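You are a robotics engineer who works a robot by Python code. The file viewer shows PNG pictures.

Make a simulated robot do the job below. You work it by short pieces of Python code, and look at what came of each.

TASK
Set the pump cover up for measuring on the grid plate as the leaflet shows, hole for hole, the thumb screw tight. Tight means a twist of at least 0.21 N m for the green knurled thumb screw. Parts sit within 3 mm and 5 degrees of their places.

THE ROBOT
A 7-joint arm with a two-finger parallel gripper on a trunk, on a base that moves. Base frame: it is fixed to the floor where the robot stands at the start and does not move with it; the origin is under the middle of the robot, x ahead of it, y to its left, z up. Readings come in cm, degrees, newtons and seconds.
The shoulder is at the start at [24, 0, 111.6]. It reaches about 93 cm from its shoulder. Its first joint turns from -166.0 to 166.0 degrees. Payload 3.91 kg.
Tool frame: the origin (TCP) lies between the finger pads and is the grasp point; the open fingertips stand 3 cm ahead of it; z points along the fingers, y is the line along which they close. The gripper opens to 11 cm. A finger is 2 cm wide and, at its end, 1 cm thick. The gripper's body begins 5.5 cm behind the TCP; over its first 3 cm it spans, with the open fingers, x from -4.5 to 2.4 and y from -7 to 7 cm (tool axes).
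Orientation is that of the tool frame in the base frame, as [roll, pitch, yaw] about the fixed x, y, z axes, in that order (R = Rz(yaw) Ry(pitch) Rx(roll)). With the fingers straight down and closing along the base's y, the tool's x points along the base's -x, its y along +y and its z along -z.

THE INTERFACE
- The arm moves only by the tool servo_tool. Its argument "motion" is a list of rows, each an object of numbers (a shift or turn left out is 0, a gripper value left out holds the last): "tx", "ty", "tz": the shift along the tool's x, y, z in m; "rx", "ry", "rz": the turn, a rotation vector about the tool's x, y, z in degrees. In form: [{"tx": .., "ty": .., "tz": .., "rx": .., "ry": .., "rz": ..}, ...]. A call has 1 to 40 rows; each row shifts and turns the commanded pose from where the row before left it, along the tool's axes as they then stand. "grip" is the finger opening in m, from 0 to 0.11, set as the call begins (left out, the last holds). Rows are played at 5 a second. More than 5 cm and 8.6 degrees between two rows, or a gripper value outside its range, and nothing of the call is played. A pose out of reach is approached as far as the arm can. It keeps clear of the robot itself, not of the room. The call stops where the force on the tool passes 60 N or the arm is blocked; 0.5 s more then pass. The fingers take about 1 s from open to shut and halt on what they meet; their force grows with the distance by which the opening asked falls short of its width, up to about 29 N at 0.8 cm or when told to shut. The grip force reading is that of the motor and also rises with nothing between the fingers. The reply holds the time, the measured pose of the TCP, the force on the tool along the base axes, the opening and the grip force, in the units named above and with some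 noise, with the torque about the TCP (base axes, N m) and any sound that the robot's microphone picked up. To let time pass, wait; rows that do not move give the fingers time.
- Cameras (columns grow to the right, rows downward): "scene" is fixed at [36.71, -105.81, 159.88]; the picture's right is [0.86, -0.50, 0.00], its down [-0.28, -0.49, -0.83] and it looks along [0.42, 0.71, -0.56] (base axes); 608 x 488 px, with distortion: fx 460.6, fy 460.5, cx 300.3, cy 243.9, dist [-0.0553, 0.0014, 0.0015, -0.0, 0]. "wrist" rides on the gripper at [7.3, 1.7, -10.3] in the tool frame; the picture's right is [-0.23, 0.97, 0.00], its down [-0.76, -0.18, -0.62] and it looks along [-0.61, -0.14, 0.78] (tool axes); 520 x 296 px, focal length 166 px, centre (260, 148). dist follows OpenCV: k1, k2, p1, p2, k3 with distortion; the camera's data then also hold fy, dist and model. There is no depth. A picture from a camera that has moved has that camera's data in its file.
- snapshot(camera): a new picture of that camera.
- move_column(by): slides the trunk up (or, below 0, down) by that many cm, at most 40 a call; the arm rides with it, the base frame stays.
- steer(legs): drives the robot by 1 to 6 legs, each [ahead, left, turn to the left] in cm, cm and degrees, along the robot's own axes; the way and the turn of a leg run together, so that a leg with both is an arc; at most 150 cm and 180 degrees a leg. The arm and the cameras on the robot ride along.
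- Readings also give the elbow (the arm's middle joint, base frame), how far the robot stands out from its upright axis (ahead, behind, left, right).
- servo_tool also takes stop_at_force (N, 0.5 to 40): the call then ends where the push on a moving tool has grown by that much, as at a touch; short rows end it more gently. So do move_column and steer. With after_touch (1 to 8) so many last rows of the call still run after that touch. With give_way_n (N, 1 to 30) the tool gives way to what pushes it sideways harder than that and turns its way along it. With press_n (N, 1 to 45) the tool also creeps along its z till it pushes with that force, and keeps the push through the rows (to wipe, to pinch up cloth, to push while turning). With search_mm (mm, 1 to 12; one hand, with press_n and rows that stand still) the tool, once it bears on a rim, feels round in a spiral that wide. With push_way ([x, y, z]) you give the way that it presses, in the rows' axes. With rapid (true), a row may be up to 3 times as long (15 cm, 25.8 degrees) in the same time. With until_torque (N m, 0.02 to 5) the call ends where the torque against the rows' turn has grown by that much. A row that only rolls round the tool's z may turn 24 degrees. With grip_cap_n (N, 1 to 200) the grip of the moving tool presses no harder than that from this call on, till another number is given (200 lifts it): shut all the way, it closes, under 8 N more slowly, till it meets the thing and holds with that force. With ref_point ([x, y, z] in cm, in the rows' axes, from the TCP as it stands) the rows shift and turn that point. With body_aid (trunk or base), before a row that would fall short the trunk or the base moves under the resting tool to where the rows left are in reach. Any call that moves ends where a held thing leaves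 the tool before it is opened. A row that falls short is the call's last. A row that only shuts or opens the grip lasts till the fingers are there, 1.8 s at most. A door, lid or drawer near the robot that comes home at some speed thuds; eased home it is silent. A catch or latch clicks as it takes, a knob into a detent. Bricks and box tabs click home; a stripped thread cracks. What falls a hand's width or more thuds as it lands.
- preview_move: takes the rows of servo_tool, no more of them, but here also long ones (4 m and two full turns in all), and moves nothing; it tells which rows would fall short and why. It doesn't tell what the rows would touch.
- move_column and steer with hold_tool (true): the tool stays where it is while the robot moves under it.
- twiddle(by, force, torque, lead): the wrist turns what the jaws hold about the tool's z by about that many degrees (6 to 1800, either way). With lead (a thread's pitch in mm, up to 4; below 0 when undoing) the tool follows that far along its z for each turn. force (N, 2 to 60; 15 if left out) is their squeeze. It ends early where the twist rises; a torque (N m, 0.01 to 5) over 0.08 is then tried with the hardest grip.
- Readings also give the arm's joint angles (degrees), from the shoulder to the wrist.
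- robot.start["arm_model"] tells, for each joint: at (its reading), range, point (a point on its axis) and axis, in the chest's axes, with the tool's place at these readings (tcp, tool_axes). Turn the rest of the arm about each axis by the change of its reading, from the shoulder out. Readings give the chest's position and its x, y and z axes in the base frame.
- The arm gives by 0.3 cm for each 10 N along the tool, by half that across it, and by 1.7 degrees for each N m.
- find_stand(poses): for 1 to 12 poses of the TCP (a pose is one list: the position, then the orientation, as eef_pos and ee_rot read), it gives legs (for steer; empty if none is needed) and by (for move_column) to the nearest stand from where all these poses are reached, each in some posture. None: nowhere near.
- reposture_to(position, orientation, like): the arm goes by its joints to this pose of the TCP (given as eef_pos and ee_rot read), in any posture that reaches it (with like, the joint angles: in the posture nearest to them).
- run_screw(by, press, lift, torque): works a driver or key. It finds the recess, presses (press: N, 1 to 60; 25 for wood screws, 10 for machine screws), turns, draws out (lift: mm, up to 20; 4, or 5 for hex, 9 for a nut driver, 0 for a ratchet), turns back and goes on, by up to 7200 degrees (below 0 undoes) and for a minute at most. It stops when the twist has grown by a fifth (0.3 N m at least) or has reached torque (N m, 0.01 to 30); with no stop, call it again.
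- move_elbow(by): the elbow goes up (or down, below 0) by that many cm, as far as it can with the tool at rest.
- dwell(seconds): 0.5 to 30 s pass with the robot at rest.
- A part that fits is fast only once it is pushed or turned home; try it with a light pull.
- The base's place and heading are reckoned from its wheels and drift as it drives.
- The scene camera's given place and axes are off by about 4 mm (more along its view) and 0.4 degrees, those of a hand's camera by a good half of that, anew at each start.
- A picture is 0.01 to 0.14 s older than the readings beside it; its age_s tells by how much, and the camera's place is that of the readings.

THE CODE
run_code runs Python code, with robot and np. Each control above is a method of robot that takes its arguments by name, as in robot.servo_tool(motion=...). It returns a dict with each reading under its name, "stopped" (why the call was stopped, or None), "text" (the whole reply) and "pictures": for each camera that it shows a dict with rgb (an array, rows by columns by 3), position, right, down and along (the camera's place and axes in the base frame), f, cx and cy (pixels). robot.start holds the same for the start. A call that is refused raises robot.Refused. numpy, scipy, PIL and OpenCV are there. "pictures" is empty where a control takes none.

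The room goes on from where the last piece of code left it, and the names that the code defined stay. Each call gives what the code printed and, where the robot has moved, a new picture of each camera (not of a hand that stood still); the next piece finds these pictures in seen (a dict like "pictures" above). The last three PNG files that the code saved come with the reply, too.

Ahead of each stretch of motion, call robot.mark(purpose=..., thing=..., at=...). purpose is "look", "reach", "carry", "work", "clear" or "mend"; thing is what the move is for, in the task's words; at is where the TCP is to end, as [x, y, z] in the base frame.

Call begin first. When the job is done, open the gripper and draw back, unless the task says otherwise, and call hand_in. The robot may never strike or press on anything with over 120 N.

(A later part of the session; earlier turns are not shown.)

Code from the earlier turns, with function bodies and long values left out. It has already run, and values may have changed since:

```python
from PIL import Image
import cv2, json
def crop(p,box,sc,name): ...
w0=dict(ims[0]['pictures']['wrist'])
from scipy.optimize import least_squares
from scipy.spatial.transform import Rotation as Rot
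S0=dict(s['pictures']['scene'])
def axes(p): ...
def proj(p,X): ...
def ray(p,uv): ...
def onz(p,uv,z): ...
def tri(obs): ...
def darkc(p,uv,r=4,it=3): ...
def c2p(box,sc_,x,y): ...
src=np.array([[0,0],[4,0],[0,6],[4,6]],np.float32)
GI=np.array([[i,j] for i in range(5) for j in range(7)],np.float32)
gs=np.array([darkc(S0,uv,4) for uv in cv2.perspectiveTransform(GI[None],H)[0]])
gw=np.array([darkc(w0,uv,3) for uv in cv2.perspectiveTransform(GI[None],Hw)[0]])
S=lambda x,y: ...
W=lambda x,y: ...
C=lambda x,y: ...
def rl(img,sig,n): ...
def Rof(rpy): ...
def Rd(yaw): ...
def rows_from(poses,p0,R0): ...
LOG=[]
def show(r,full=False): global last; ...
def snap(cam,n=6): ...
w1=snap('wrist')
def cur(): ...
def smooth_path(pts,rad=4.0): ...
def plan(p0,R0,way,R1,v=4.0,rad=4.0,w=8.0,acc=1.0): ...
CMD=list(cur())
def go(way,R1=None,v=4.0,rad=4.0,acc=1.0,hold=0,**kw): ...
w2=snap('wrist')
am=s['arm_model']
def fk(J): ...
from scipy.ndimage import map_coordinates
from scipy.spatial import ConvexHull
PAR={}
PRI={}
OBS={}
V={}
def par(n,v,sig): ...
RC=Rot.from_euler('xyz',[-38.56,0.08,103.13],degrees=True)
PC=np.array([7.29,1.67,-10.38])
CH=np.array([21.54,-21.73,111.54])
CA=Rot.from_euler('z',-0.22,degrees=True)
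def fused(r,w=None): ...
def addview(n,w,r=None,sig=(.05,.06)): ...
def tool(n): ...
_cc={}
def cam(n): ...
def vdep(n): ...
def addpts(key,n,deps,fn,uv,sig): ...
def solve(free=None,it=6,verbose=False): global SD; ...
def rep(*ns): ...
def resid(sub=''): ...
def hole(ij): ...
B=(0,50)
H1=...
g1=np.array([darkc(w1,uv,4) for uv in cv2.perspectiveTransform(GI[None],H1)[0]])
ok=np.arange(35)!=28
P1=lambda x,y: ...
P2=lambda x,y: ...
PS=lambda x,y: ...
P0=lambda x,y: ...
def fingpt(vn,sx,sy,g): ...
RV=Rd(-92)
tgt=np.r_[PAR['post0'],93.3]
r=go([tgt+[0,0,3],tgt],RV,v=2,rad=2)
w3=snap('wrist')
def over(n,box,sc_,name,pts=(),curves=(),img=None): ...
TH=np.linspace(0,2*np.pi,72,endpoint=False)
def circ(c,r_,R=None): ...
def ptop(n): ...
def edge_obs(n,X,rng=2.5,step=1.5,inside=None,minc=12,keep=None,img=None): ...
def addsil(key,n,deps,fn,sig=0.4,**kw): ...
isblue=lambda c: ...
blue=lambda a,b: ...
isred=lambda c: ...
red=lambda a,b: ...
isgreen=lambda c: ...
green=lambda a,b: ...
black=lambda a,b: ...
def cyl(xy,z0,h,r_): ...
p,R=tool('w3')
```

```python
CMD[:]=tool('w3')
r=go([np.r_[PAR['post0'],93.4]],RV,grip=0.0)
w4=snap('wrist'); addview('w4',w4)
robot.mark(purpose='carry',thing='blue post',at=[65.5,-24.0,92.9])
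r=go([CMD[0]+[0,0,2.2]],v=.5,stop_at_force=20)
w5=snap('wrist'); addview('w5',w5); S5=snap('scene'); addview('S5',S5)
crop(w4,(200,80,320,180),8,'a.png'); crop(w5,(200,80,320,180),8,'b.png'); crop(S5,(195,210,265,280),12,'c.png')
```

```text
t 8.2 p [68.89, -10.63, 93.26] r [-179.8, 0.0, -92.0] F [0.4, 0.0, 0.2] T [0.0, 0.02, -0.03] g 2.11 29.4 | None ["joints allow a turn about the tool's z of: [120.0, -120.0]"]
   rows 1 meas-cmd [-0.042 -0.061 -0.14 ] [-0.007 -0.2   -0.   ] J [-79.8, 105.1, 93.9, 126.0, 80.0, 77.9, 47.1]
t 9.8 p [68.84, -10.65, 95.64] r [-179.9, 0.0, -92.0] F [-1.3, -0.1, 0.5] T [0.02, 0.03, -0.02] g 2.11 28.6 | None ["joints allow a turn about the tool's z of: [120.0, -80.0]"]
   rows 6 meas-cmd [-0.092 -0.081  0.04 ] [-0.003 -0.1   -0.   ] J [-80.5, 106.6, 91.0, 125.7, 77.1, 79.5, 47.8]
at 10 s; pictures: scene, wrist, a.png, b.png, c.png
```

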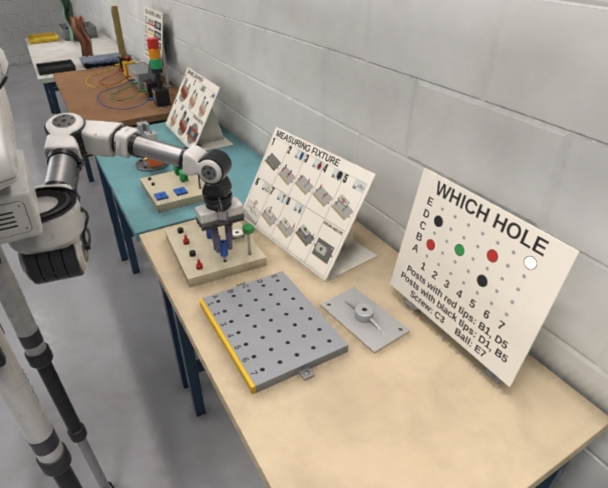

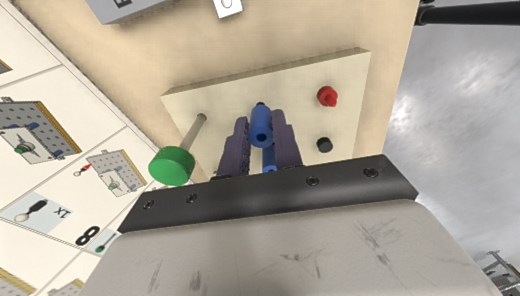

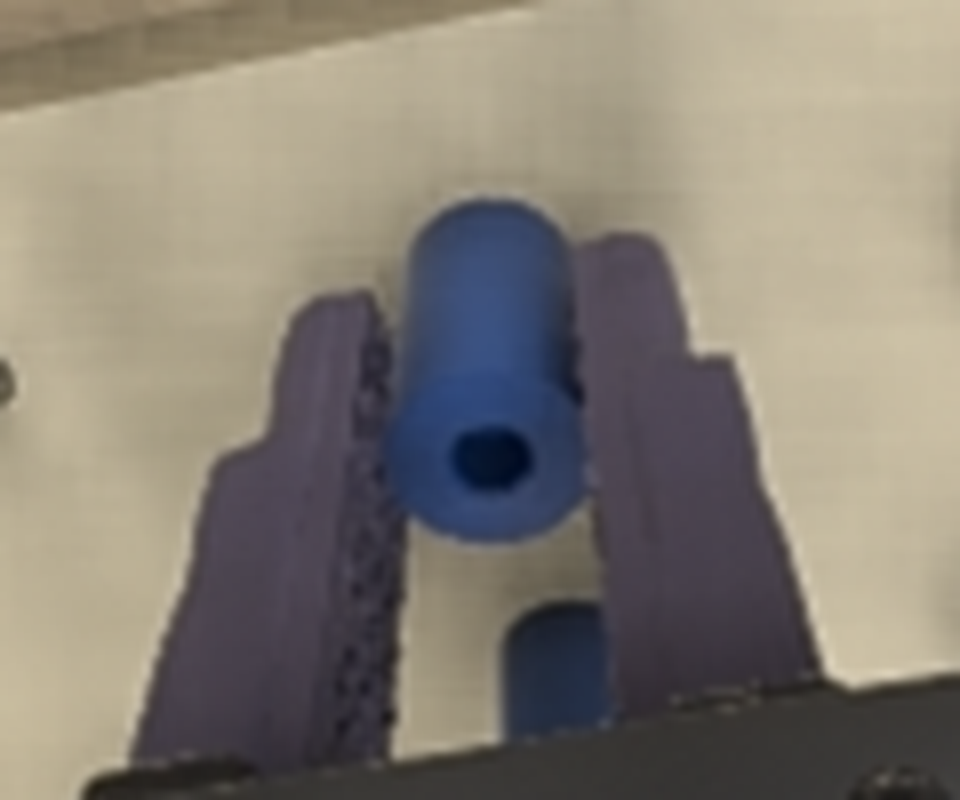

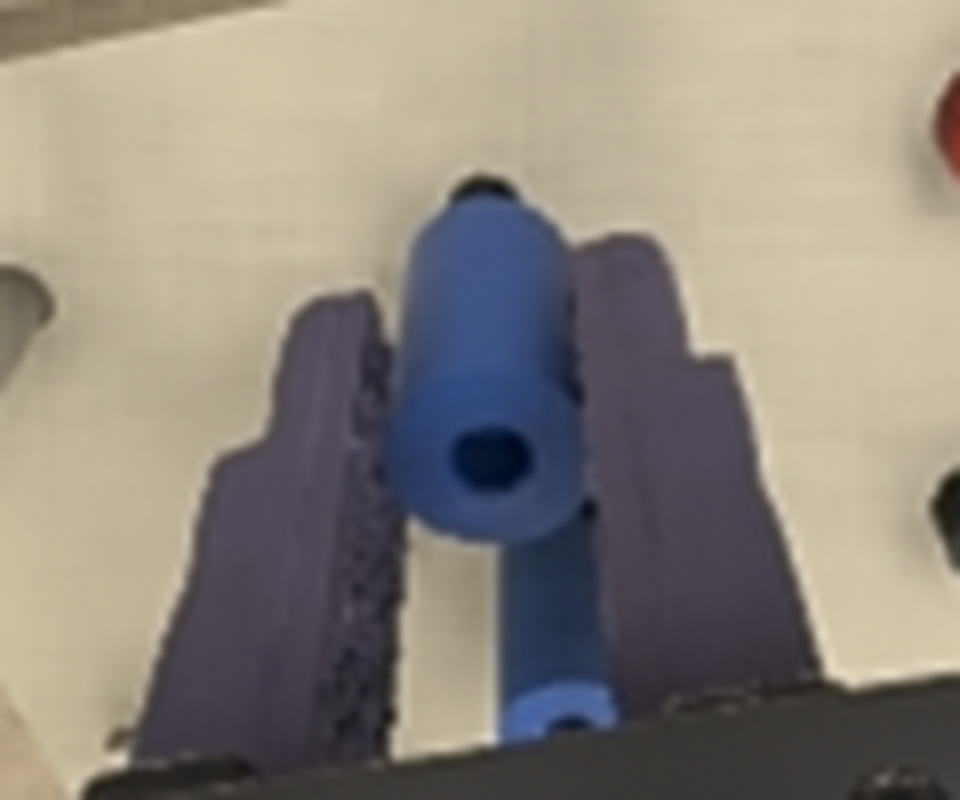

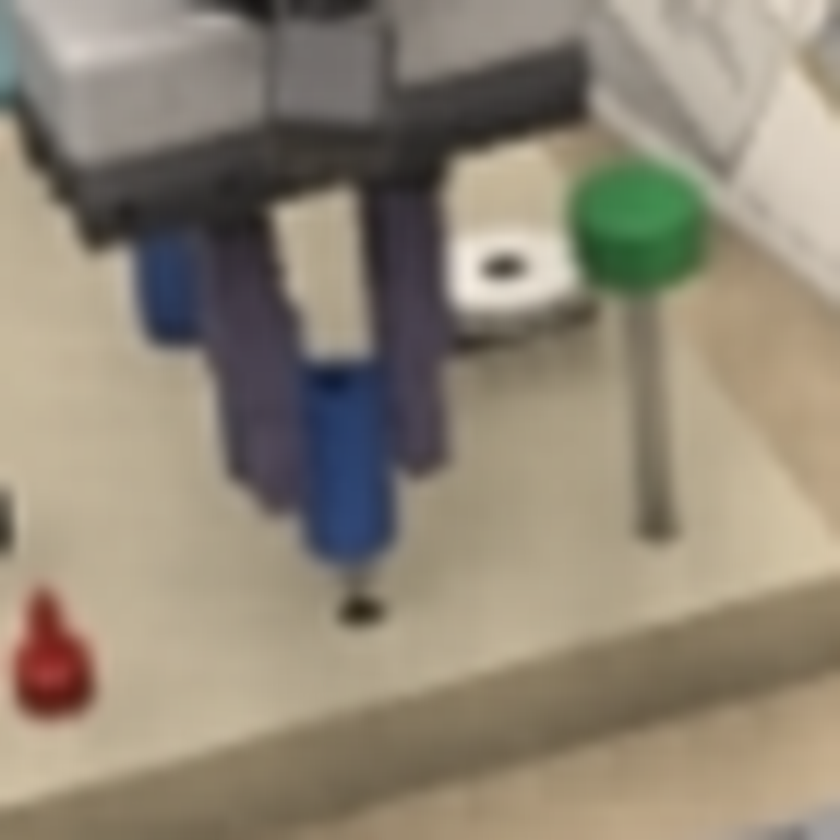

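```python
par('ebw',0.0,.5); par('ebs',0.0,.5)
def addsil(key,n,deps,fn,sig=0.4,bias=1,**kw):
    Q,N=edge_obs(n,fn(),**kw); eb='ebs' if 'dist' in V[n] else 'ebw'
    if len(Q)<4: OBS.pop(key+'@'+n,None); return 0
    b=(Q*N).sum(1); OBS[key+'@'+n]=(vdep(n)+deps+[eb],lambda:((N@proj(cam(n),fn()).T).max(1)-bias*PAR[eb][0]-b)/sig); return len(Q)
def postsil(n,vn): return addsil(n,vn,[n,'blockz','postd'],lambda n=n:cyl(PAR[n],PAR['blockz'][0],PAR['postd'][1],PAR['postd'][0]),inside=lambda a,b:blue(a,b) and b.mean()>100,sig=.6 if vn[0]=='S' else .4)
def blksil(n,vn): return addsil(n,vn,[n,'blockz','blkd'],lambda n=n:cyl(PAR[n],PAR['blockz'][0],PAR['blkd'][1],PAR['blkd'][0]),inside=black,sig=.6 if vn[0]=='S' else .4)
for k in list(OBS):
    a,vn=k.split('@')
    if a in('post0','post1','post2','post3'): postsil(a,vn)
    if a in('blk0','blk1'): blksil(a,vn)
def addgrid(n,skip=(),tol=3.5):
    c=cam(n); U=proj(c,hole(GI)); I=V[n]['rgb']; ids=[];uv=[]
    for k in range(35):
        if tuple(GI[k].astype(int)) in skip: continue
        if (hole(GI[k])[0]-c['position'])@c['along']<3: continue
        ring=proj(c,circ(hole(GI[k])[0],.42)); rr=np.linalg.norm(ring-U[k],axis=1).max()+1.5
        if not(rr+2<U[k,0]<517-rr and rr+2<U[k,1]<293-rr): continue
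        u=darkc(V[n],U[k],rr+1,2) if np.isfinite(rr) else None
        if not np.isfinite(u).all() or np.linalg.norm(u-U[k])>tol: continue
        o=proj(c,circ(hole(GI[k])[0],.68))+u-U[k]; col=np.stack([map_coordinates(I[...,j],[o[:,1],o[:,0]],order=1,mode='nearest') for j in range(3)],1)
        if col[:,0].min()<0.75*np.median(col[:,0]) or np.median(col[:,0])<90 or I[int(round(u[1])),int(round(u[0]))].mean()>.55*col.mean(): continue
        u=darkc(V[n],u,rr)
        if not np.isfinite(u).all(): continue
        m=cv2.moments(ring.astype(np.float32)); u=u-(np.array([m['m10'],m['m01']])/m['m00']-U[k])
        ids.append(k);uv.append(u)
    if ids: addpts('grid',n,['plate'],lambda:hole(GI[ids]),np.array(uv),0.15)
    print(n,'holes',['ABCDE'[int(GI[k,0])]+str(int(GI[k,1])+1) for k in ids],np.mean(np.array(uv)-U[ids],0) if ids else '')
hB1=hole([1,0])[0]
r=go([CMD[0]+[0,0,1.5],np.r_[hB1[:2],97.3],np.r_[hB1[:2],96.2]],rad=1.5,hold=1)
w6=snap('wrist'); addview('w6',w6); S6=snap('scene'); addview('S6',S6)
over('w6',(100,0,420,200),4,'a.png',[hole(GI)]); over('S6',(190,230,280,320),10,'b.png',[hole(GI)])
```

```text
t 11.8 p [65.42, -24.14, 95.98] r [-179.9, 0.0, -92.0] F [0.6, -0.2, -0.9] T [0.02, 0.02, -0.01] g 2.11 29.0 | None ["joints allow a turn about the tool's z of: [150.0, -200.0]"]
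   rows 9 meas-cmd [-0.063 -0.093 -0.22 ] [-0.003 -0.1   -0.   ] J [-65.1, 106.8, 87.9, 134.8, 76.6, 79.7, 22.9]
at 12 s; pictures: scene, wrist, a.png, b.png
```

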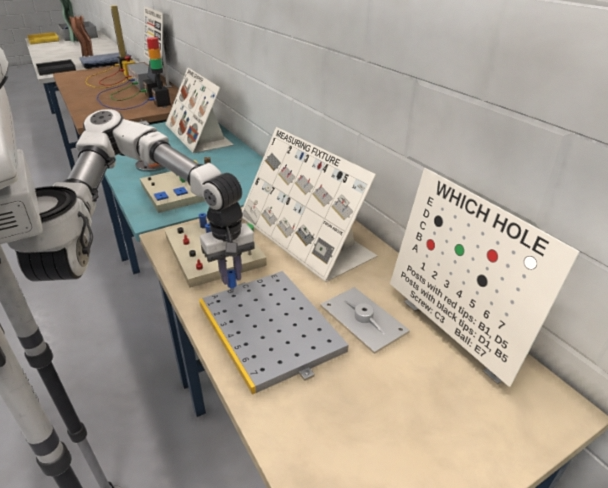

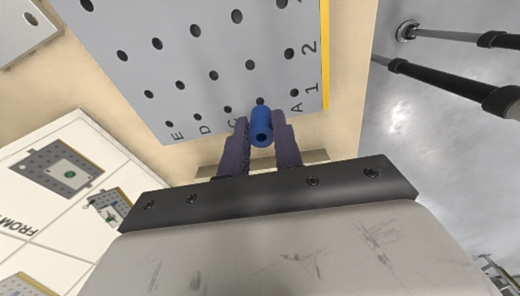

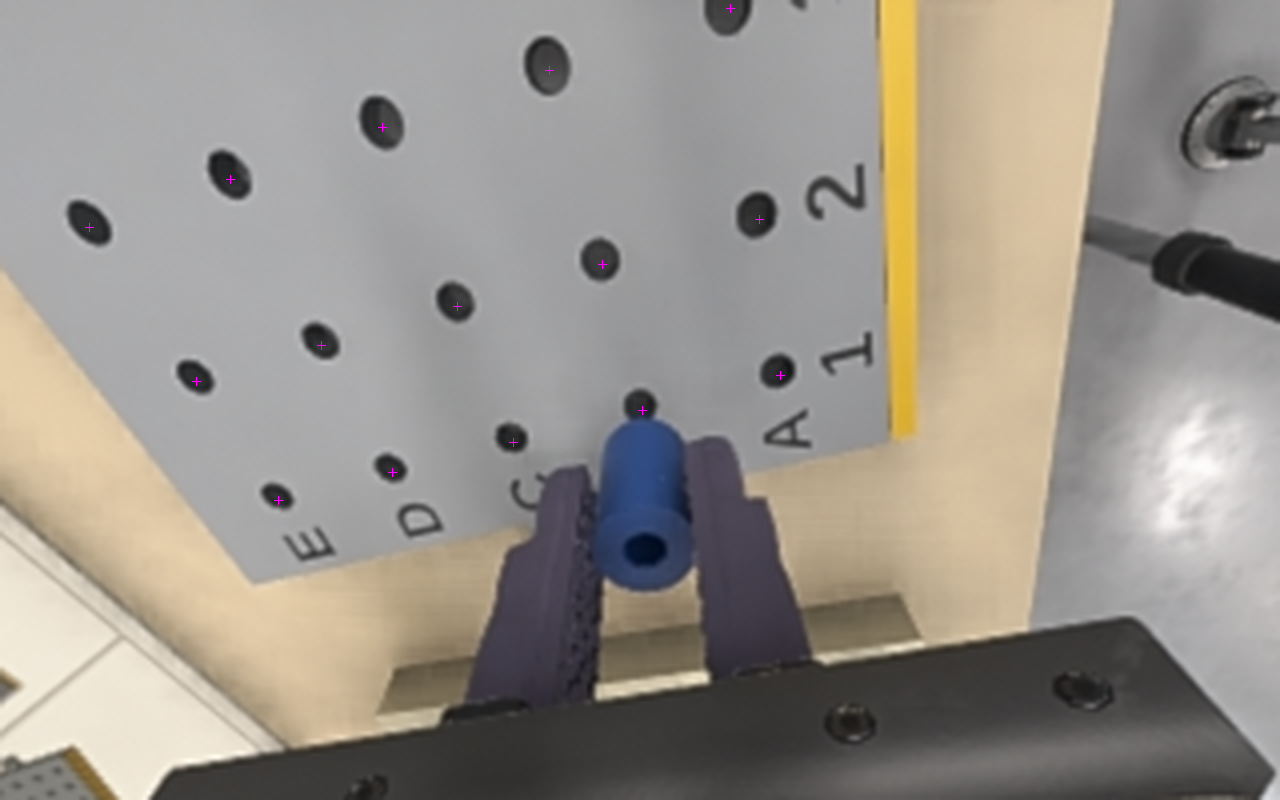

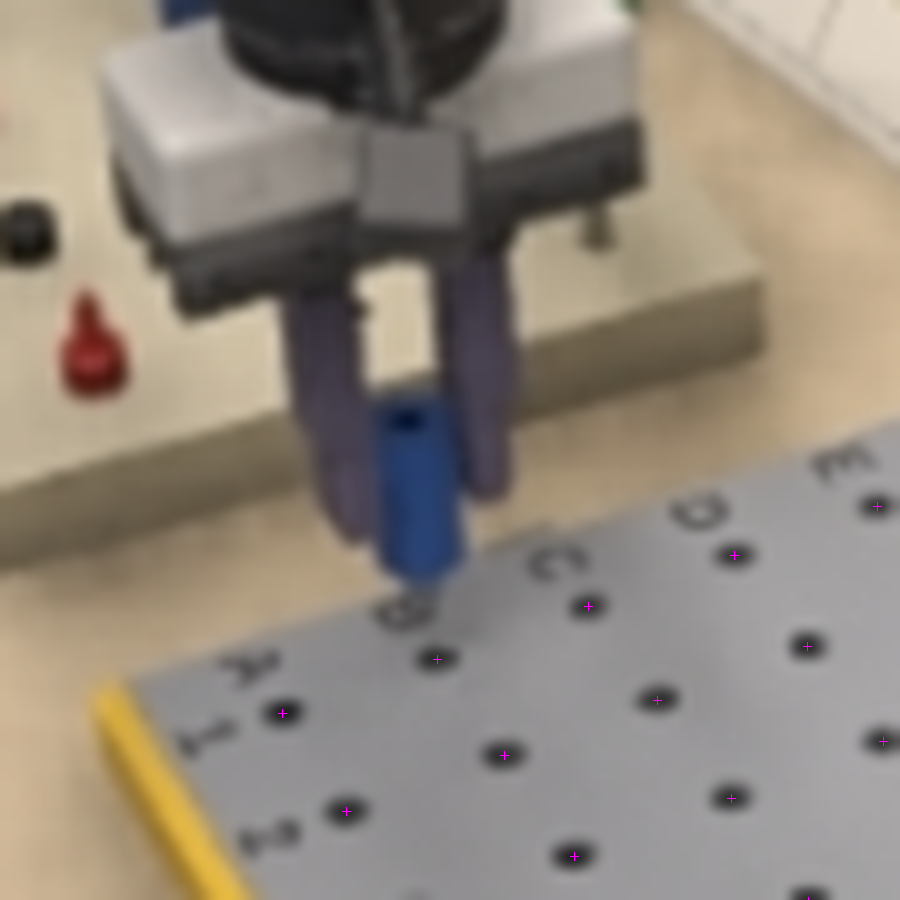

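```python
def circ_uv(n,c3,r_,rng=2.5,inside=None,minfrac=.6,minc=12):
    X=circ(c3,r_); Q,N=edge_obs(n,X,rng=rng,step=1.0,inside=inside,minc=minc); P=proj(cam(n),X); per=np.linalg.norm(P-np.roll(P,1,0),axis=1).sum()
    if len(Q)<minfrac*per: return None
    e=(Q*N).sum(1)-(N@P.T).max(1); A=np.c_[N,np.ones(len(N))]
    o=least_squares(lambda x:A@x-e,[0,0,0],loss='cauchy',f_scale=.25)
    if np.median(np.abs(o.fun))>.25: return None
    return proj(cam(n),c3)[0]+o.x[:2]
def addgrid(n,skip=()):
    c=cam(n); ids=[];uv=[]
    for k in range(35):
        X=hole(GI[k])[0]
        if tuple(GI[k].astype(int)) in skip or (X-c['position'])@c['along']<3: continue
        u=circ_uv(n,X,.45,inside=lambda a,b:a.mean()<.75*b.mean() and b.mean()>90 and np.ptp(b)<25 and np.ptp(a)<20,minfrac=.75)
        if u is not None: ids.append(k);uv.append(u)
    if ids: addpts('grid',n,['plate'],lambda:hole(GI[ids]),np.array(uv),0.12)
    print(n,'holes',['ABCDE'[int(GI[k,0])]+str(int(GI[k,1])+1) for k in ids],np.mean(np.array(uv)-proj(c,hole(GI[ids])),0) if ids else '')
addgrid('w6'); blksil('blk0','w5'); postsil('post0','w4')
solve(); addgrid('w6'); solve()
rep('he','plate','blockz','postd','blkd','ebw','ebs','fing','post0','post1','post2','post3','dw1','dw2','dw3','dw4','dw5','dw6'); resid('w6'); resid('fing'); resid('grid')
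# in-hand pose of the post
def inhand_post(n,z0):
    par('ih',[0,0,z0,0,0],[.3,.3,.05,1,1])
    def X():
        p,R=tool(n); a=PAR['ih']; Q=Rot.from_rotvec([a[3],a[4],0],degrees=True); r_,h=PAR['postd']
        return p+R.apply(a[:3]+Q.apply(np.r_[circ([0,0,0],r_),circ([0,0,-h],r_)]))
    for _ in range(2):
        addsil('ih',n,['ih'],X,inside=blue,sig=.3); top=lambda:X()[72:].mean(0)
        addpts('ihh',n,['ih'],top,darkc(V[n],proj(cam(n),top())[0],7.5),.15); solve(['ih'])
    OBS.pop('ih@'+n); OBS.pop('ihh@'+n); rep('ih'); return PAR['ih'].copy()
p,R=tool('w4'); o=R.inv().apply(np.r_[PAR['post0'],PAR['blockz']]-p); print(p,o)
ih=inhand_post('w6',o[2]); p,R=tool('w6'); print(p,R.as_euler('xyz',degrees=True),'bottom',p+R.apply(ih[:3]),'hole',hole([1,0]))
```

```text
w6 holes ['A1', 'A2', 'B2', 'B3', 'C1', 'C2', 'C3', 'D1', 'D2', 'D3', 'E1', 'E2', 'E3'] [-0.342 -1.024]
w6 holes ['A1', 'A2', 'B2', 'B3', 'C1', 'C2', 'C3', 'D1', 'D2', 'D3', 'E1', 'E2', 'E3'] [-0.015 -0.01 ]
he [  7.481   1.692 -10.475   0.152   0.135  -0.105] +- [0.045 0.027 0.111 0.045 0.051 0.116]
plate [ 61.513 -24.084  88.057  -0.32    3.98 ] +- [0.041 0.05  0.111 0.116 0.008]
blockz [88.651] +- [0.111]
postd [1.115 4.007] +- [0.011 0.023]
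blkd [0.909 1.142] +- [0.012 0.028]
ebw [0.396] +- [0.07]
ebs [0.373] +- [0.064]
fing [0.946 0.077 3.027] +- [0.024 0.025 0.093]
post0 [ 68.942 -10.579] +- [0.027 0.036]
post1 [69.362 -4.121] +- [0.031 0.038]
post2 [69.763  2.36 ] +- [0.044 0.043]
post3 [70.162  8.834] +- [0.054 0.05 ]
dw1 [-0.027  0.022 -0.006 -0.003 -0.009 -0.018] +- [0.039 0.044 0.034 0.043 0.048 0.042]
dw2 [-0.034 -0.011 -0.016  0.011  0.019 -0.018] +- [0.024 0.029 0.033 0.057 0.057 0.054]
dw3 [ 0.072 -0.032 -0.029 -0.009 -0.023  0.007] +- [0.023 0.028 0.031 0.058 0.058 0.054]
dw4 [ 0.026  0.025  0.019  0.002 -0.002 -0.   ] +- [0.027 0.032 0.038 0.06  0.06  0.06 ]
dw5 [-0.012 -0.053 -0.031 -0.014 -0.003  0.011] +- [0.027 0.037 0.041 0.059 0.059 0.059]
dw6 [-0.022  0.045  0.051 -0.004  0.02   0.027] +- [0.034 0.036 0.032 0.056 0.053 0.044]
{'grid@w6': 0.4}
{'fing0@w2': 0.3, 'fing1@w2': 0.6, 'fing2@w2': 0.4, 'fing3@w1': 0.5, 'fing4@w1': 0.4, 'fing5@w1': 0.2, 'fing6@w1': 0.3}
{'grid@S0': 0.5, 'grid@w0': 0.6, 'grid@w1': 0.4, 'grid@w6': 0.4}
[ 68.93  -10.637  93.325] [-0.061  0.008  4.673]
ih [-0.079 -0.039  4.75  -0.291  0.139] +- [0.019 0.009 0.039 0.203 0.306]
[ 65.355 -24.1    96.017] [-179.883   -0.007  -91.959] bottom [ 65.406 -24.023  91.266] hole [[ 65.493 -24.106  88.057]]
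at 12 s; pictures: none, as the robot has not moved
```

```python
p,R=tool('w6'); CMD[0]=p.copy(); CMD[1]=Rof([180.12,0,-92])
seat=hole([1,0])[0]-RV.apply(ih[:3]); print('seat',seat)
r=go([seat+[0,0,2.4],seat+[0,0,-0.3]],RV,v=.35,rad=.3,stop_at_force=6)
print(fused(r)[0]-seat)
crop(snap('scene'),(205,245,265,305),12,'a.png')
```

```text
seat [ 65.452 -24.183  92.807]
t 14.2 p [65.53, -24.15, 94.0] r [-179.9, 0.1, -92.0] F [-0.2, 0.6, -0.3] T [0.04, 0.03, 0.01] g 2.11 28.3 | stopped in row 9: the force on the tool changed by as much as was asked; the commanded pose now lies on the row's line, as far along as the tool got ["joints allow a turn about the tool's z of: [150.0, -200.0]", "stopped in row 9: the force on the tool changed by as much as was asked; the commanded pose now lies on the row's line, as far along as the tool got"]
   rows 12 meas-cmd [0. 0. 0.] [ 0.096 -0.103 -0.   ] J [-64.0, 105.6, 91.3, 134.9, 79.8, 78.2, 22.1]
[0.058 0.017 1.13 ]
at 14 s; pictures: scene, wrist, a.png
```

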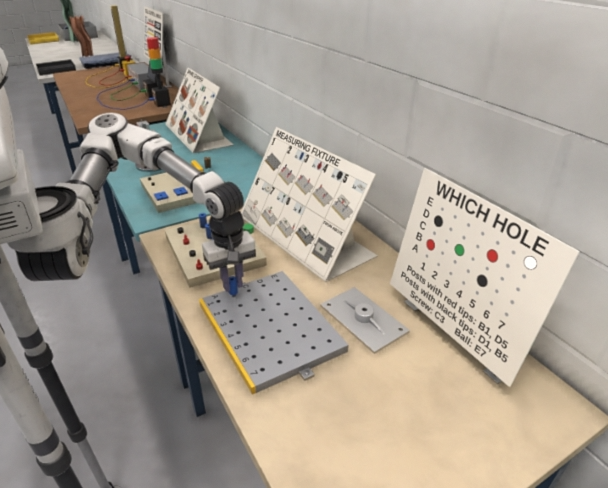

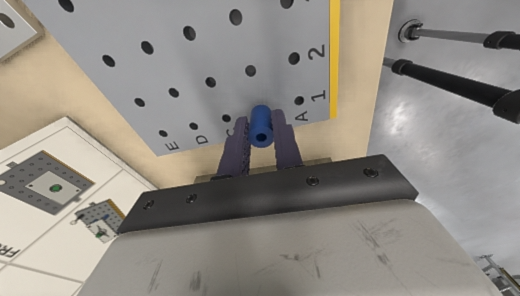

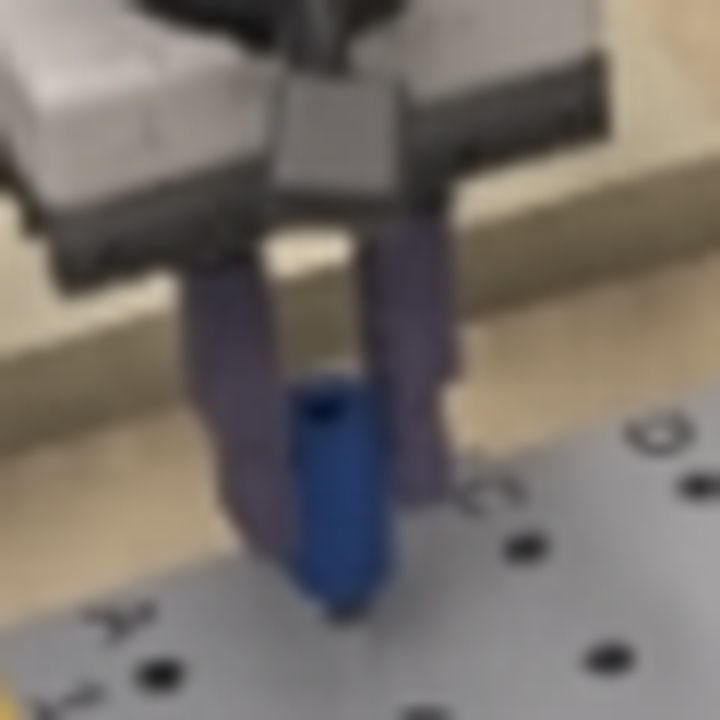

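```python
w7=snap('wrist'); addview('w7',w7); addgrid('w7',skip=[(1,0)]); solve(); rep('he','plate','dw7','dw6')
ih=inhand_post('w7',o[2]); p,R=tool('w7'); print(p,R.as_euler('xyz',degrees=True),'bottom',p+R.apply(ih[:3]),'hole',hole([1,0]))
```

```text
w7 holes ['A1', 'A2', 'B2', 'B3', 'C1', 'C2', 'C3', 'D1', 'D2', 'D3', 'E1', 'E2', 'E3'] [-0.307 -0.04 ]
he [  7.472   1.688 -10.464   0.142   0.136  -0.102] +- [0.045 0.026 0.111 0.041 0.048 0.108]
plate [ 61.515 -24.083  88.07   -0.328   3.979] +- [0.035 0.046 0.109 0.106 0.007]
dw7 [ 0.004  0.016 -0.049  0.001  0.029  0.007] +- [0.028 0.029 0.029 0.055 0.051 0.039]
dw6 [-0.023  0.04   0.069 -0.006  0.015  0.023] +- [0.029 0.03  0.028 0.056 0.053 0.039]
ih [-0.081 -0.037  4.73  -0.258 -0.035] +- [0.018 0.009 0.038 0.203 0.308]
[ 65.508 -24.204  93.933] [-179.938    0.054  -92.018] bottom [ 65.552 -24.12   89.203] hole [[ 65.493 -24.106  88.07 ]]
at 14 s; pictures: none, as the robot has not moved
```

```python
robot.mark(purpose='work',thing='blue post',at=list(seat))
r=robot.servo_tool(motion=[{}]*3,press_n=20,search_mm=3); show(r); print(fused(r)[0]-seat)
w8=snap('wrist'); addview('w8',w8); addgrid('w8',skip=[(1,0)]); solve(['dw8']); rep('dw8')
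ih=inhand_post('w8',o[2]); p,R=tool('w8'); print(p,R.as_euler('xyz',degrees=True),'bottom',p+R.apply(ih[:3]),'hole',hole([1,0]))
crop(snap('scene'),(205,245,265,305),12,'a.png')
```

```text
t 22.1 p [65.22, -24.16, 92.77] r [-177.4, 0.2, -91.2] F [-2.2, 0.2, 3.3] T [0.02, 0.19, 0.02] g 2.11 29.2 | stopped in row 3: it sank and bears again, or is held from two sides; the commanded pose is now the measured one ['mean force: [-0.95, -0.23, 6.96]', "joints allow a turn about the tool's z of: [150.0, -190.0]", 'the tool went since the first touch: [-0.21, -0.04, 0.01]', 'stopped in row 3: it sank and bears again, or is held from two sides; the commanded pose is now the measured one']
[-0.214  0.012 -0.086]
w8 holes ['A1', 'A2', 'B2', 'B3', 'C1', 'C2', 'C3', 'D1', 'D2', 'D3', 'E1', 'E2', 'E3'] [1.123 0.407]
dw8 [ 0.06  -0.066  0.046 -0.005 -0.005  0.019] +- [0.006 0.006 0.011 0.052 0.047 0.024]
ih [-0.102 -0.023  4.726 -0.424 -0.26 ] +- [0.019 0.009 0.04  0.208 0.305]
[ 65.289 -24.231  92.785] [-177.375    0.283  -91.207] bottom [ 65.531 -24.11   88.065] hole [[ 65.493 -24.106  88.07 ]]
at 22 s; pictures: scene, wrist, a.png
```

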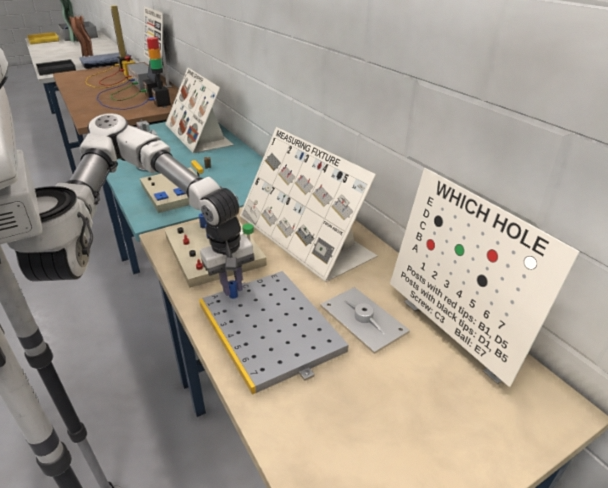

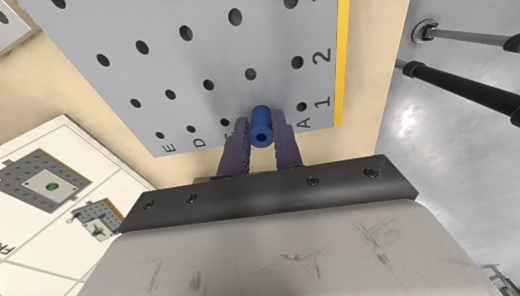

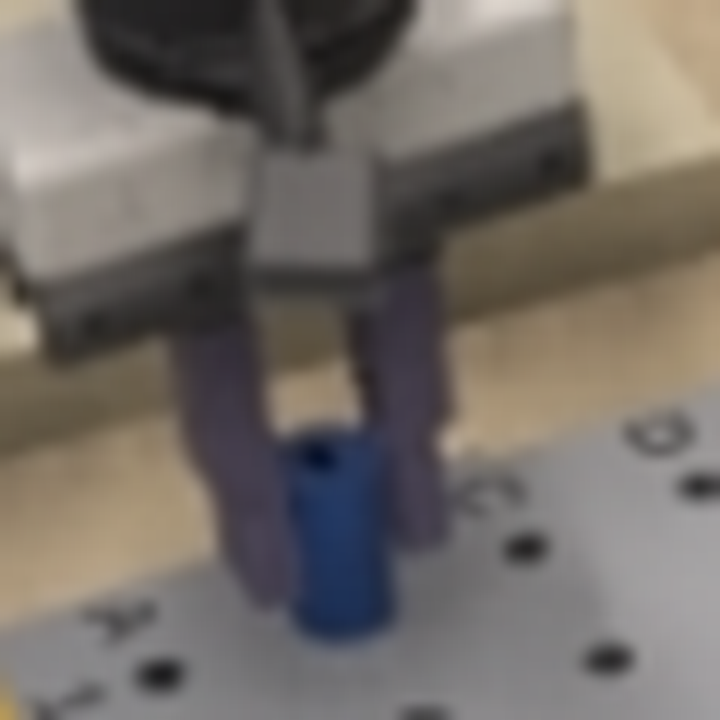

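```python
CMD[:]=tool('w8')
seat=hole([1,0])[0]-RV.apply([-0.08,-0.03,4.73])
r=go([seat+[0,0,-0.05],seat+[0,0,-0.6]],RV,v=.25,rad=.1,hold=3); print(fused(r)[0]-seat)
r=go([seat+[0,0,0.13]],RV,v=.4,hold=4); print(fused(r)[0]-seat)
w9=snap('wrist'); addview('w9',w9); addgrid('w9',skip=[(1,0)]); solve(['dw9']); rep('dw9')
ih=inhand_post('w9',o[2]); p,R=tool('w9'); print(p,R.as_euler('xyz',degrees=True),'bottom',p+R.apply(ih[:3]),'hole',hole([1,0]))
```

```text
t 23.5 p [65.57, -24.25, 92.7] r [-179.7, 0.0, -92.1] F [-1.2, 0.9, 16.8] T [0.06, 0.08, -0.02] g 2.11 29.4 | None ['mean force: [-1.79, 0.63, 15.97]', "joints allow a turn about the tool's z of: [150.0, -190.0]"]
   rows 7 meas-cmd [ 0.109 -0.065  0.5  ] [-0.011 -0.3   -0.1  ] J [-63.6, 104.9, 93.4, 135.0, 81.8, 77.1, 21.8]
[ 0.095 -0.019 -0.154]
t 25.0 p [65.39, -24.27, 92.85] r [-179.8, -0.1, -92.1] F [-0.1, -0.2, -0.2] T [0.03, 0.0, 0.02] g 2.11 28.9 | None ['mean force: [-0.57, 0.26, -0.37]', "joints allow a turn about the tool's z of: [150.0, -190.0]"]
   rows 7 meas-cmd [-0.071 -0.085 -0.08 ] [-0.107 -0.196 -0.1  ] J [-63.8, 105.0, 93.1, 135.1, 81.4, 77.1, 22.0]
[-0.041 -0.034  0.007]
w9 holes ['A1', 'A2', 'B2', 'B3', 'C1', 'C2', 'C3', 'D1', 'D2', 'D3', 'E1', 'E2', 'E3'] [ 0.233 -0.503]
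dw9 [ 0.027  0.026  0.041 -0.005  0.027  0.013] +- [0.006 0.006 0.011 0.053 0.047 0.025]
ih [-0.114 -0.041  4.742 -0.385 -0.141] +- [0.018 0.009 0.038 0.201 0.304]
[ 65.5   -24.198  92.857] [-179.893   -0.146  -92.093] bottom [ 65.553 -24.098  88.115] hole [[ 65.493 -24.106  88.07 ]]
at 25 s; pictures: scene, wrist
```

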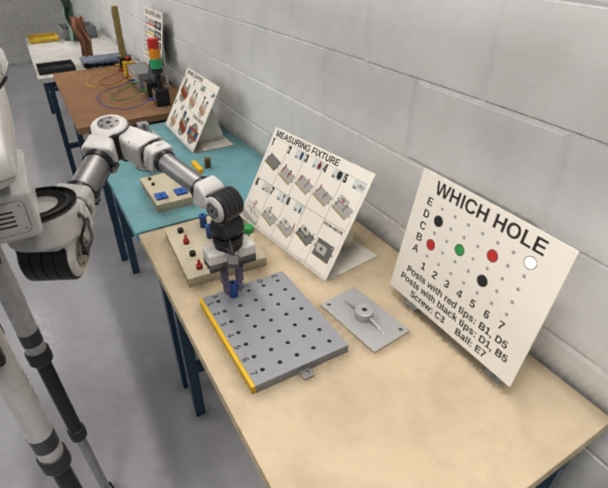

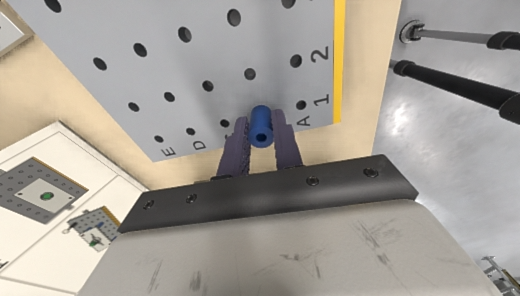

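```python
r=go([seat+[0,0,0.28]],RV,v=.4,hold=4); print(fused(r)[0]-seat)
w10=snap('wrist'); addview('w10',w10); addgrid('w10',skip=[(1,0)]); solve(['dw10']); rep('dw10')
ih=inhand_post('w10',o[2]); p,R=tool('w10'); print(p,R.as_euler('xyz',degrees=True),'bottom',p+R.apply(ih[:3]),'hole',hole([1,0]))
crop(w2,(0,90,200,296),6,'a.png')
```

```text
t 26.1 p [65.5, -24.24, 92.91] r [-180.0, 0.0, -92.1] F [-0.7, -0.9, -0.7] T [-0.01, -0.02, 0.01] g 2.11 28.6 | None ['mean force: [-0.22, -0.04, -0.47]', "joints allow a turn about the tool's z of: [150.0, -200.0]"]
   rows 5 meas-cmd [ 0.039 -0.055 -0.17 ] [-0.  -0.  -0.1] J [-63.8, 105.1, 92.9, 135.0, 81.2, 77.2, 22.0]
[ 0.043 -0.018  0.106]
w10 holes ['A1', 'A2', 'B2', 'B3', 'C1', 'C2', 'C3', 'D1', 'D2', 'D3', 'E1', 'E2', 'E3'] [ 0.128 -0.129]
dw10 [ 0.002  0.     0.037 -0.01   0.006  0.008] +- [0.006 0.006 0.011 0.053 0.047 0.024]
ih [-0.102 -0.027  4.718 -0.689 -0.246] +- [0.018 0.008 0.039 0.207 0.305]
[ 65.505 -24.199  92.954] [-179.946   -0.126  -92.076] bottom [ 65.54  -24.109  88.236] hole [[ 65.493 -24.106  88.07 ]]
at 26 s; pictures: scene, wrist, a.png
```

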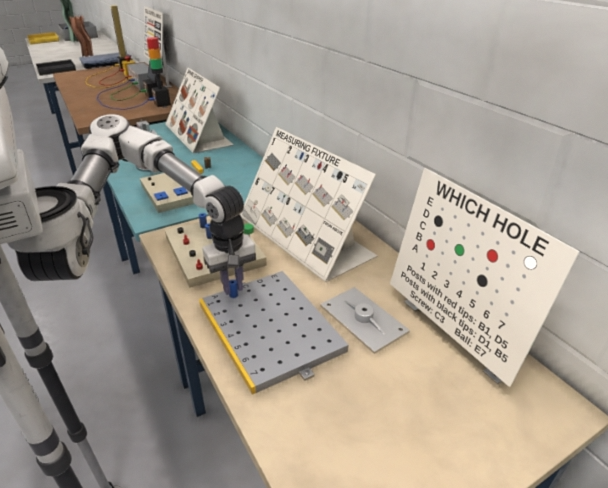

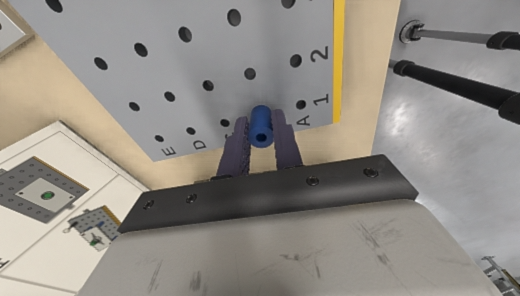

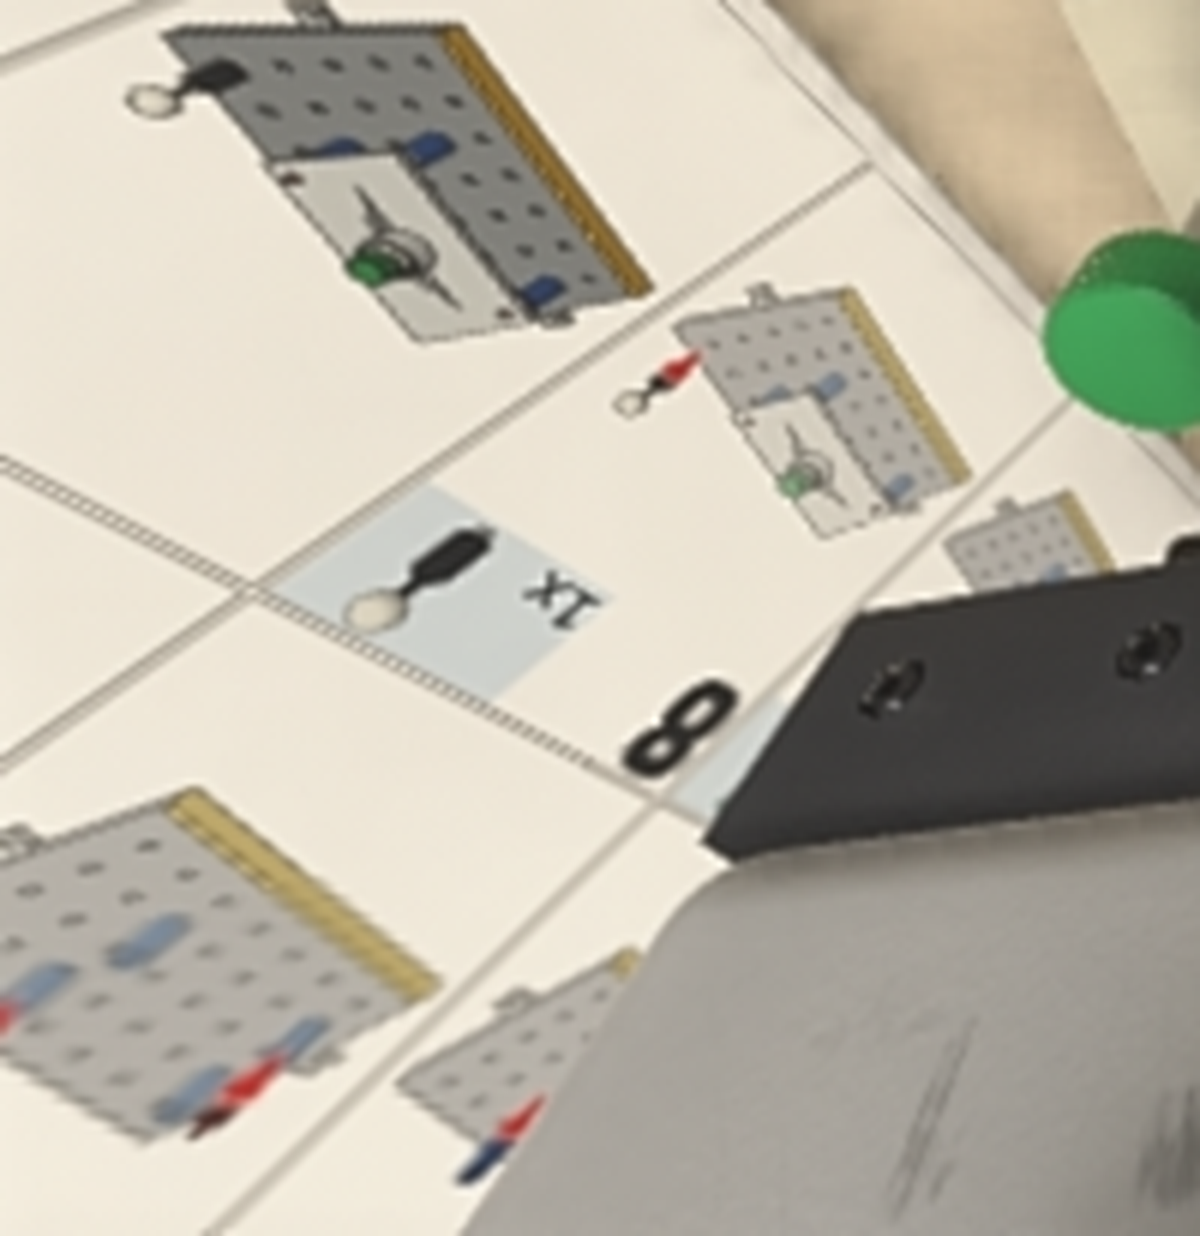

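```python
robot.mark(purpose='work',thing='blue post',at=list(seat))
r=go([CMD[0]+[-0.04,0,1.7]],RV,v=.8,hold=2)
NV=[10]
def wview(skip=(),grid=True):
    NV[0]+=1; n='w%d'%NV[0]; addview(n,snap('wrist'))
    if grid: addgrid(n,skip); solve(['d'+n]); addgrid(n,skip); solve(['d'+n])
    return n
n=wview([(1,0)]); ih=inhand_post(n,4.73); p,R=tool(n); err=hole([1,0])[0]-(p+R.apply(ih[:3])); print(p,R.as_euler('xyz',degrees=True),err,CMD[0])
```

```text
t 27.4 p [65.59, -24.11, 94.85] r [-179.9, 0.0, -92.1] F [-0.5, 0.1, -0.3] T [0.0, -0.02, 0.0] g 2.11 28.8 | None ['mean force: [0.64, 0.07, -0.56]', "joints allow a turn about the tool's z of: [150.0, -200.0]"]
   rows 6 meas-cmd [0.169 0.075 0.07 ] [-0.004 -0.1   -0.1  ] J [-64.5, 106.2, 90.1, 134.7, 78.4, 78.5, 22.8]
w11 holes ['A1', 'A2', 'B2', 'B3', 'C1', 'C2', 'C3', 'D1', 'D2', 'D3', 'E1', 'E2', 'E3'] [0.066 0.047]
w11 holes ['A1', 'A2', 'B2', 'B3', 'C1', 'C2', 'C3', 'D1', 'D2', 'D3', 'E1', 'E2', 'E3'] [-0.001  0.001]
ih [-0.108 -0.051  4.771 -0.037  0.334] +- [0.021 0.008 0.04  0.211 0.35 ]
[ 65.528 -24.155  94.74 ] [-179.912   -0.109  -92.061] [-0.096 -0.047 -1.899] [ 65.421 -24.185  94.78 ]
at 27 s; pictures: scene, wrist
```

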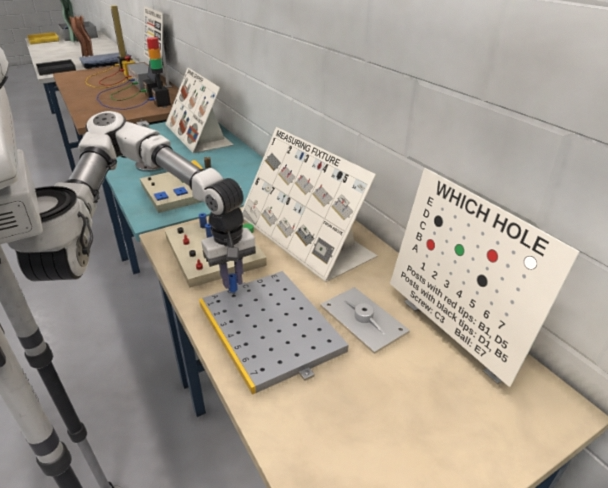

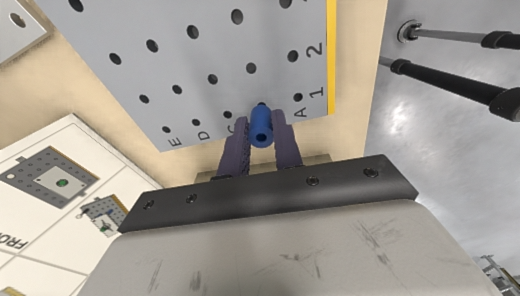

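```python
seatc=CMD[0]+[-0.06,-0.02,err[2]-0.03]
r=go([seatc+[0,0,1.6],seatc+[0,0,-0.85]],RV,v=.35,rad=.2,stop_at_force=30,hold=2); print(fused(r)[0]-seat)
if not r['stopped']:
    r=go([seatc+[0,0,0.15]],RV,v=.4,hold=4); print(fused(r)[0]-seat)
n=wview([(1,0)]); ih=inhand_post(n,4.73); p,R=tool(n); err=hole([1,0])[0]-(p+R.apply(ih[:3])); print(p,R.as_euler('xyz',degrees=True),err,CMD[0])
```

```text
t 29.8 p [65.38, -24.31, 92.73] r [-179.7, 0.0, -92.2] F [0.0, 1.7, 21.6] T [0.09, 0.06, -0.01] g 2.11 29.0 | None ['mean force: [-0.18, 0.71, 21.9]', "joints allow a turn about the tool's z of: [150.0, -190.0]"]
   rows 11 meas-cmd [ 0.019 -0.105  0.729] [-0.011 -0.3   -0.2  ] J [-63.6, 105.0, 93.5, 135.1, 81.8, 77.0, 21.8]
[-0.033 -0.048 -0.159]
t 31.5 p [65.49, -24.17, 92.85] r [-180.0, -0.2, -92.1] F [1.5, 0.3, -1.8] T [0.0, -0.02, 0.0] g 2.11 28.6 | None ['mean force: [1.35, 0.42, -0.62]', "joints allow a turn about the tool's z of: [150.0, -190.0]"]
   rows 8 meas-cmd [ 0.129  0.035 -0.151] [-0.2    0.007 -0.1  ] J [-63.8, 105.1, 93.0, 135.1, 81.3, 77.1, 21.9]
[0.014 0.01  0.045]
w12 holes ['A1', 'A2', 'B2', 'B3', 'C1', 'C2', 'C3', 'D1', 'D2', 'D3', 'E1', 'E2', 'E3'] [-0.083  0.102]
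w12 holes ['A1', 'A2', 'B2', 'B3', 'C1', 'C2', 'C3', 'D1', 'D2', 'D3', 'E1', 'E2', 'E3'] [-0.002 -0.003]
ih [-0.131 -0.057  4.778 -0.131 -0.029] +- [0.019 0.008 0.041 0.217 0.316]
[ 65.474 -24.205  92.91 ] [-179.936   -0.128  -92.098] [-0.046 -0.018 -0.062] [ 65.361 -24.205  93.001]
at 32 s; pictures: scene, wrist
```

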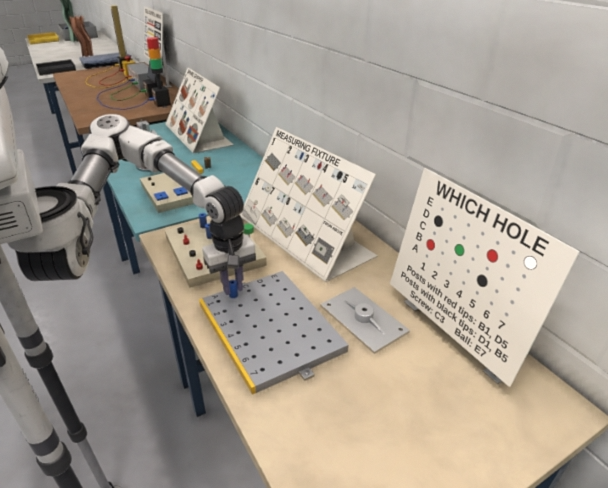

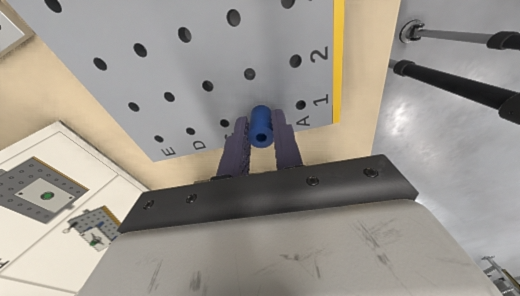

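```python
r=go([CMD[0]+[0.04,0,-0.25]],RV,v=.4)
CMD[0]=CMD[0]+[0.07,0.01,-0.08]; CMD[1]=Rof([180.06,-0.1,-92.08])
def release(g=0.038,thing=''):
    robot.mark(purpose='clear',thing=thing,at=[float(x) for x in CMD[0]])
    r=robot.servo_tool(motion=[{}],grip=g); show(r); return r
release(thing='blue post')
tgt=np.r_[PAR['post1'],93.4]
robot.mark(purpose='reach',thing='blue post',at=list(tgt))
r=go([np.r_[CMD[0][:2],98],np.r_[tgt[:2],98],tgt],RV,rad=2.0,hold=1)
n=wview(grid=False)
def seepost(pn,n):
    for _ in range(2):
        k=postsil(pn,n); u=circ_uv(n,ptop(pn),.45)
        if u is not None: addpts(pn+'h',n,[pn,'blockz','postd'],lambda:ptop(pn),u,.2)
        solve([pn,'d'+n])
    p,R=tool(n); o=R.inv().apply(np.r_[PAR[pn],PAR['blockz']]-p); print(pn,k,u,'in tool',o,'tool',p,R.as_euler('xyz',degrees=True),'cmd',CMD[0]); return o
seepost('post1',n)
over(n,(140,40,400,200),4,'a.png',[ptop('post1')],[circ(ptop('post1'),1.1)])
```

```text
t 32.1 p [65.3, -24.31, 92.71] r [-180.0, -0.2, -92.1] F [0.3, 0.4, 1.1] T [-0.03, -0.03, -0.01] g 2.11 28.8 | None ["joints allow a turn about the tool's z of: [150.0, -190.0]"]
   rows 2 meas-cmd [-0.101 -0.105 -0.041] [-0.2    0.007 -0.1  ] J [-63.7, 105.0, 93.3, 135.1, 81.6, 77.0, 21.9]
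t 32.6 p [65.54, -24.14, 92.58] r [-180.0, -0.2, -92.1] F [-0.2, 0.7, 0.8] T [-0.01, 0.02, 0.01] g 3.84 0.0 | None ['mean force: [-0.22, -0.28, 1.47]', "joints allow a turn about the tool's z of: [150.0, -190.0]"]
t 35.4 p [69.33, -4.04, 93.33] r [-180.0, -0.2, -92.1] F [0.9, -0.2, -0.6] T [-0.01, -0.02, -0.02] g 3.84 0.1 | None ["joints allow a turn about the tool's z of: [110.0, -190.0]"]
   rows 13 meas-cmd [-0.033  0.089 -0.07 ] [-0.2    0.007 -0.1  ] J [-85.7, 100.4, 92.4, 120.6, 82.2, 82.5, 57.8]
post1 42 [260.707 136.523] in tool [-0.005  0.021  4.628] tool [69.375 -4.119 93.292] [-179.89    -0.158  -92.135] cmd [69.363 -4.129 93.4  ]
at 35 s; pictures: scene, wrist, a.png
```

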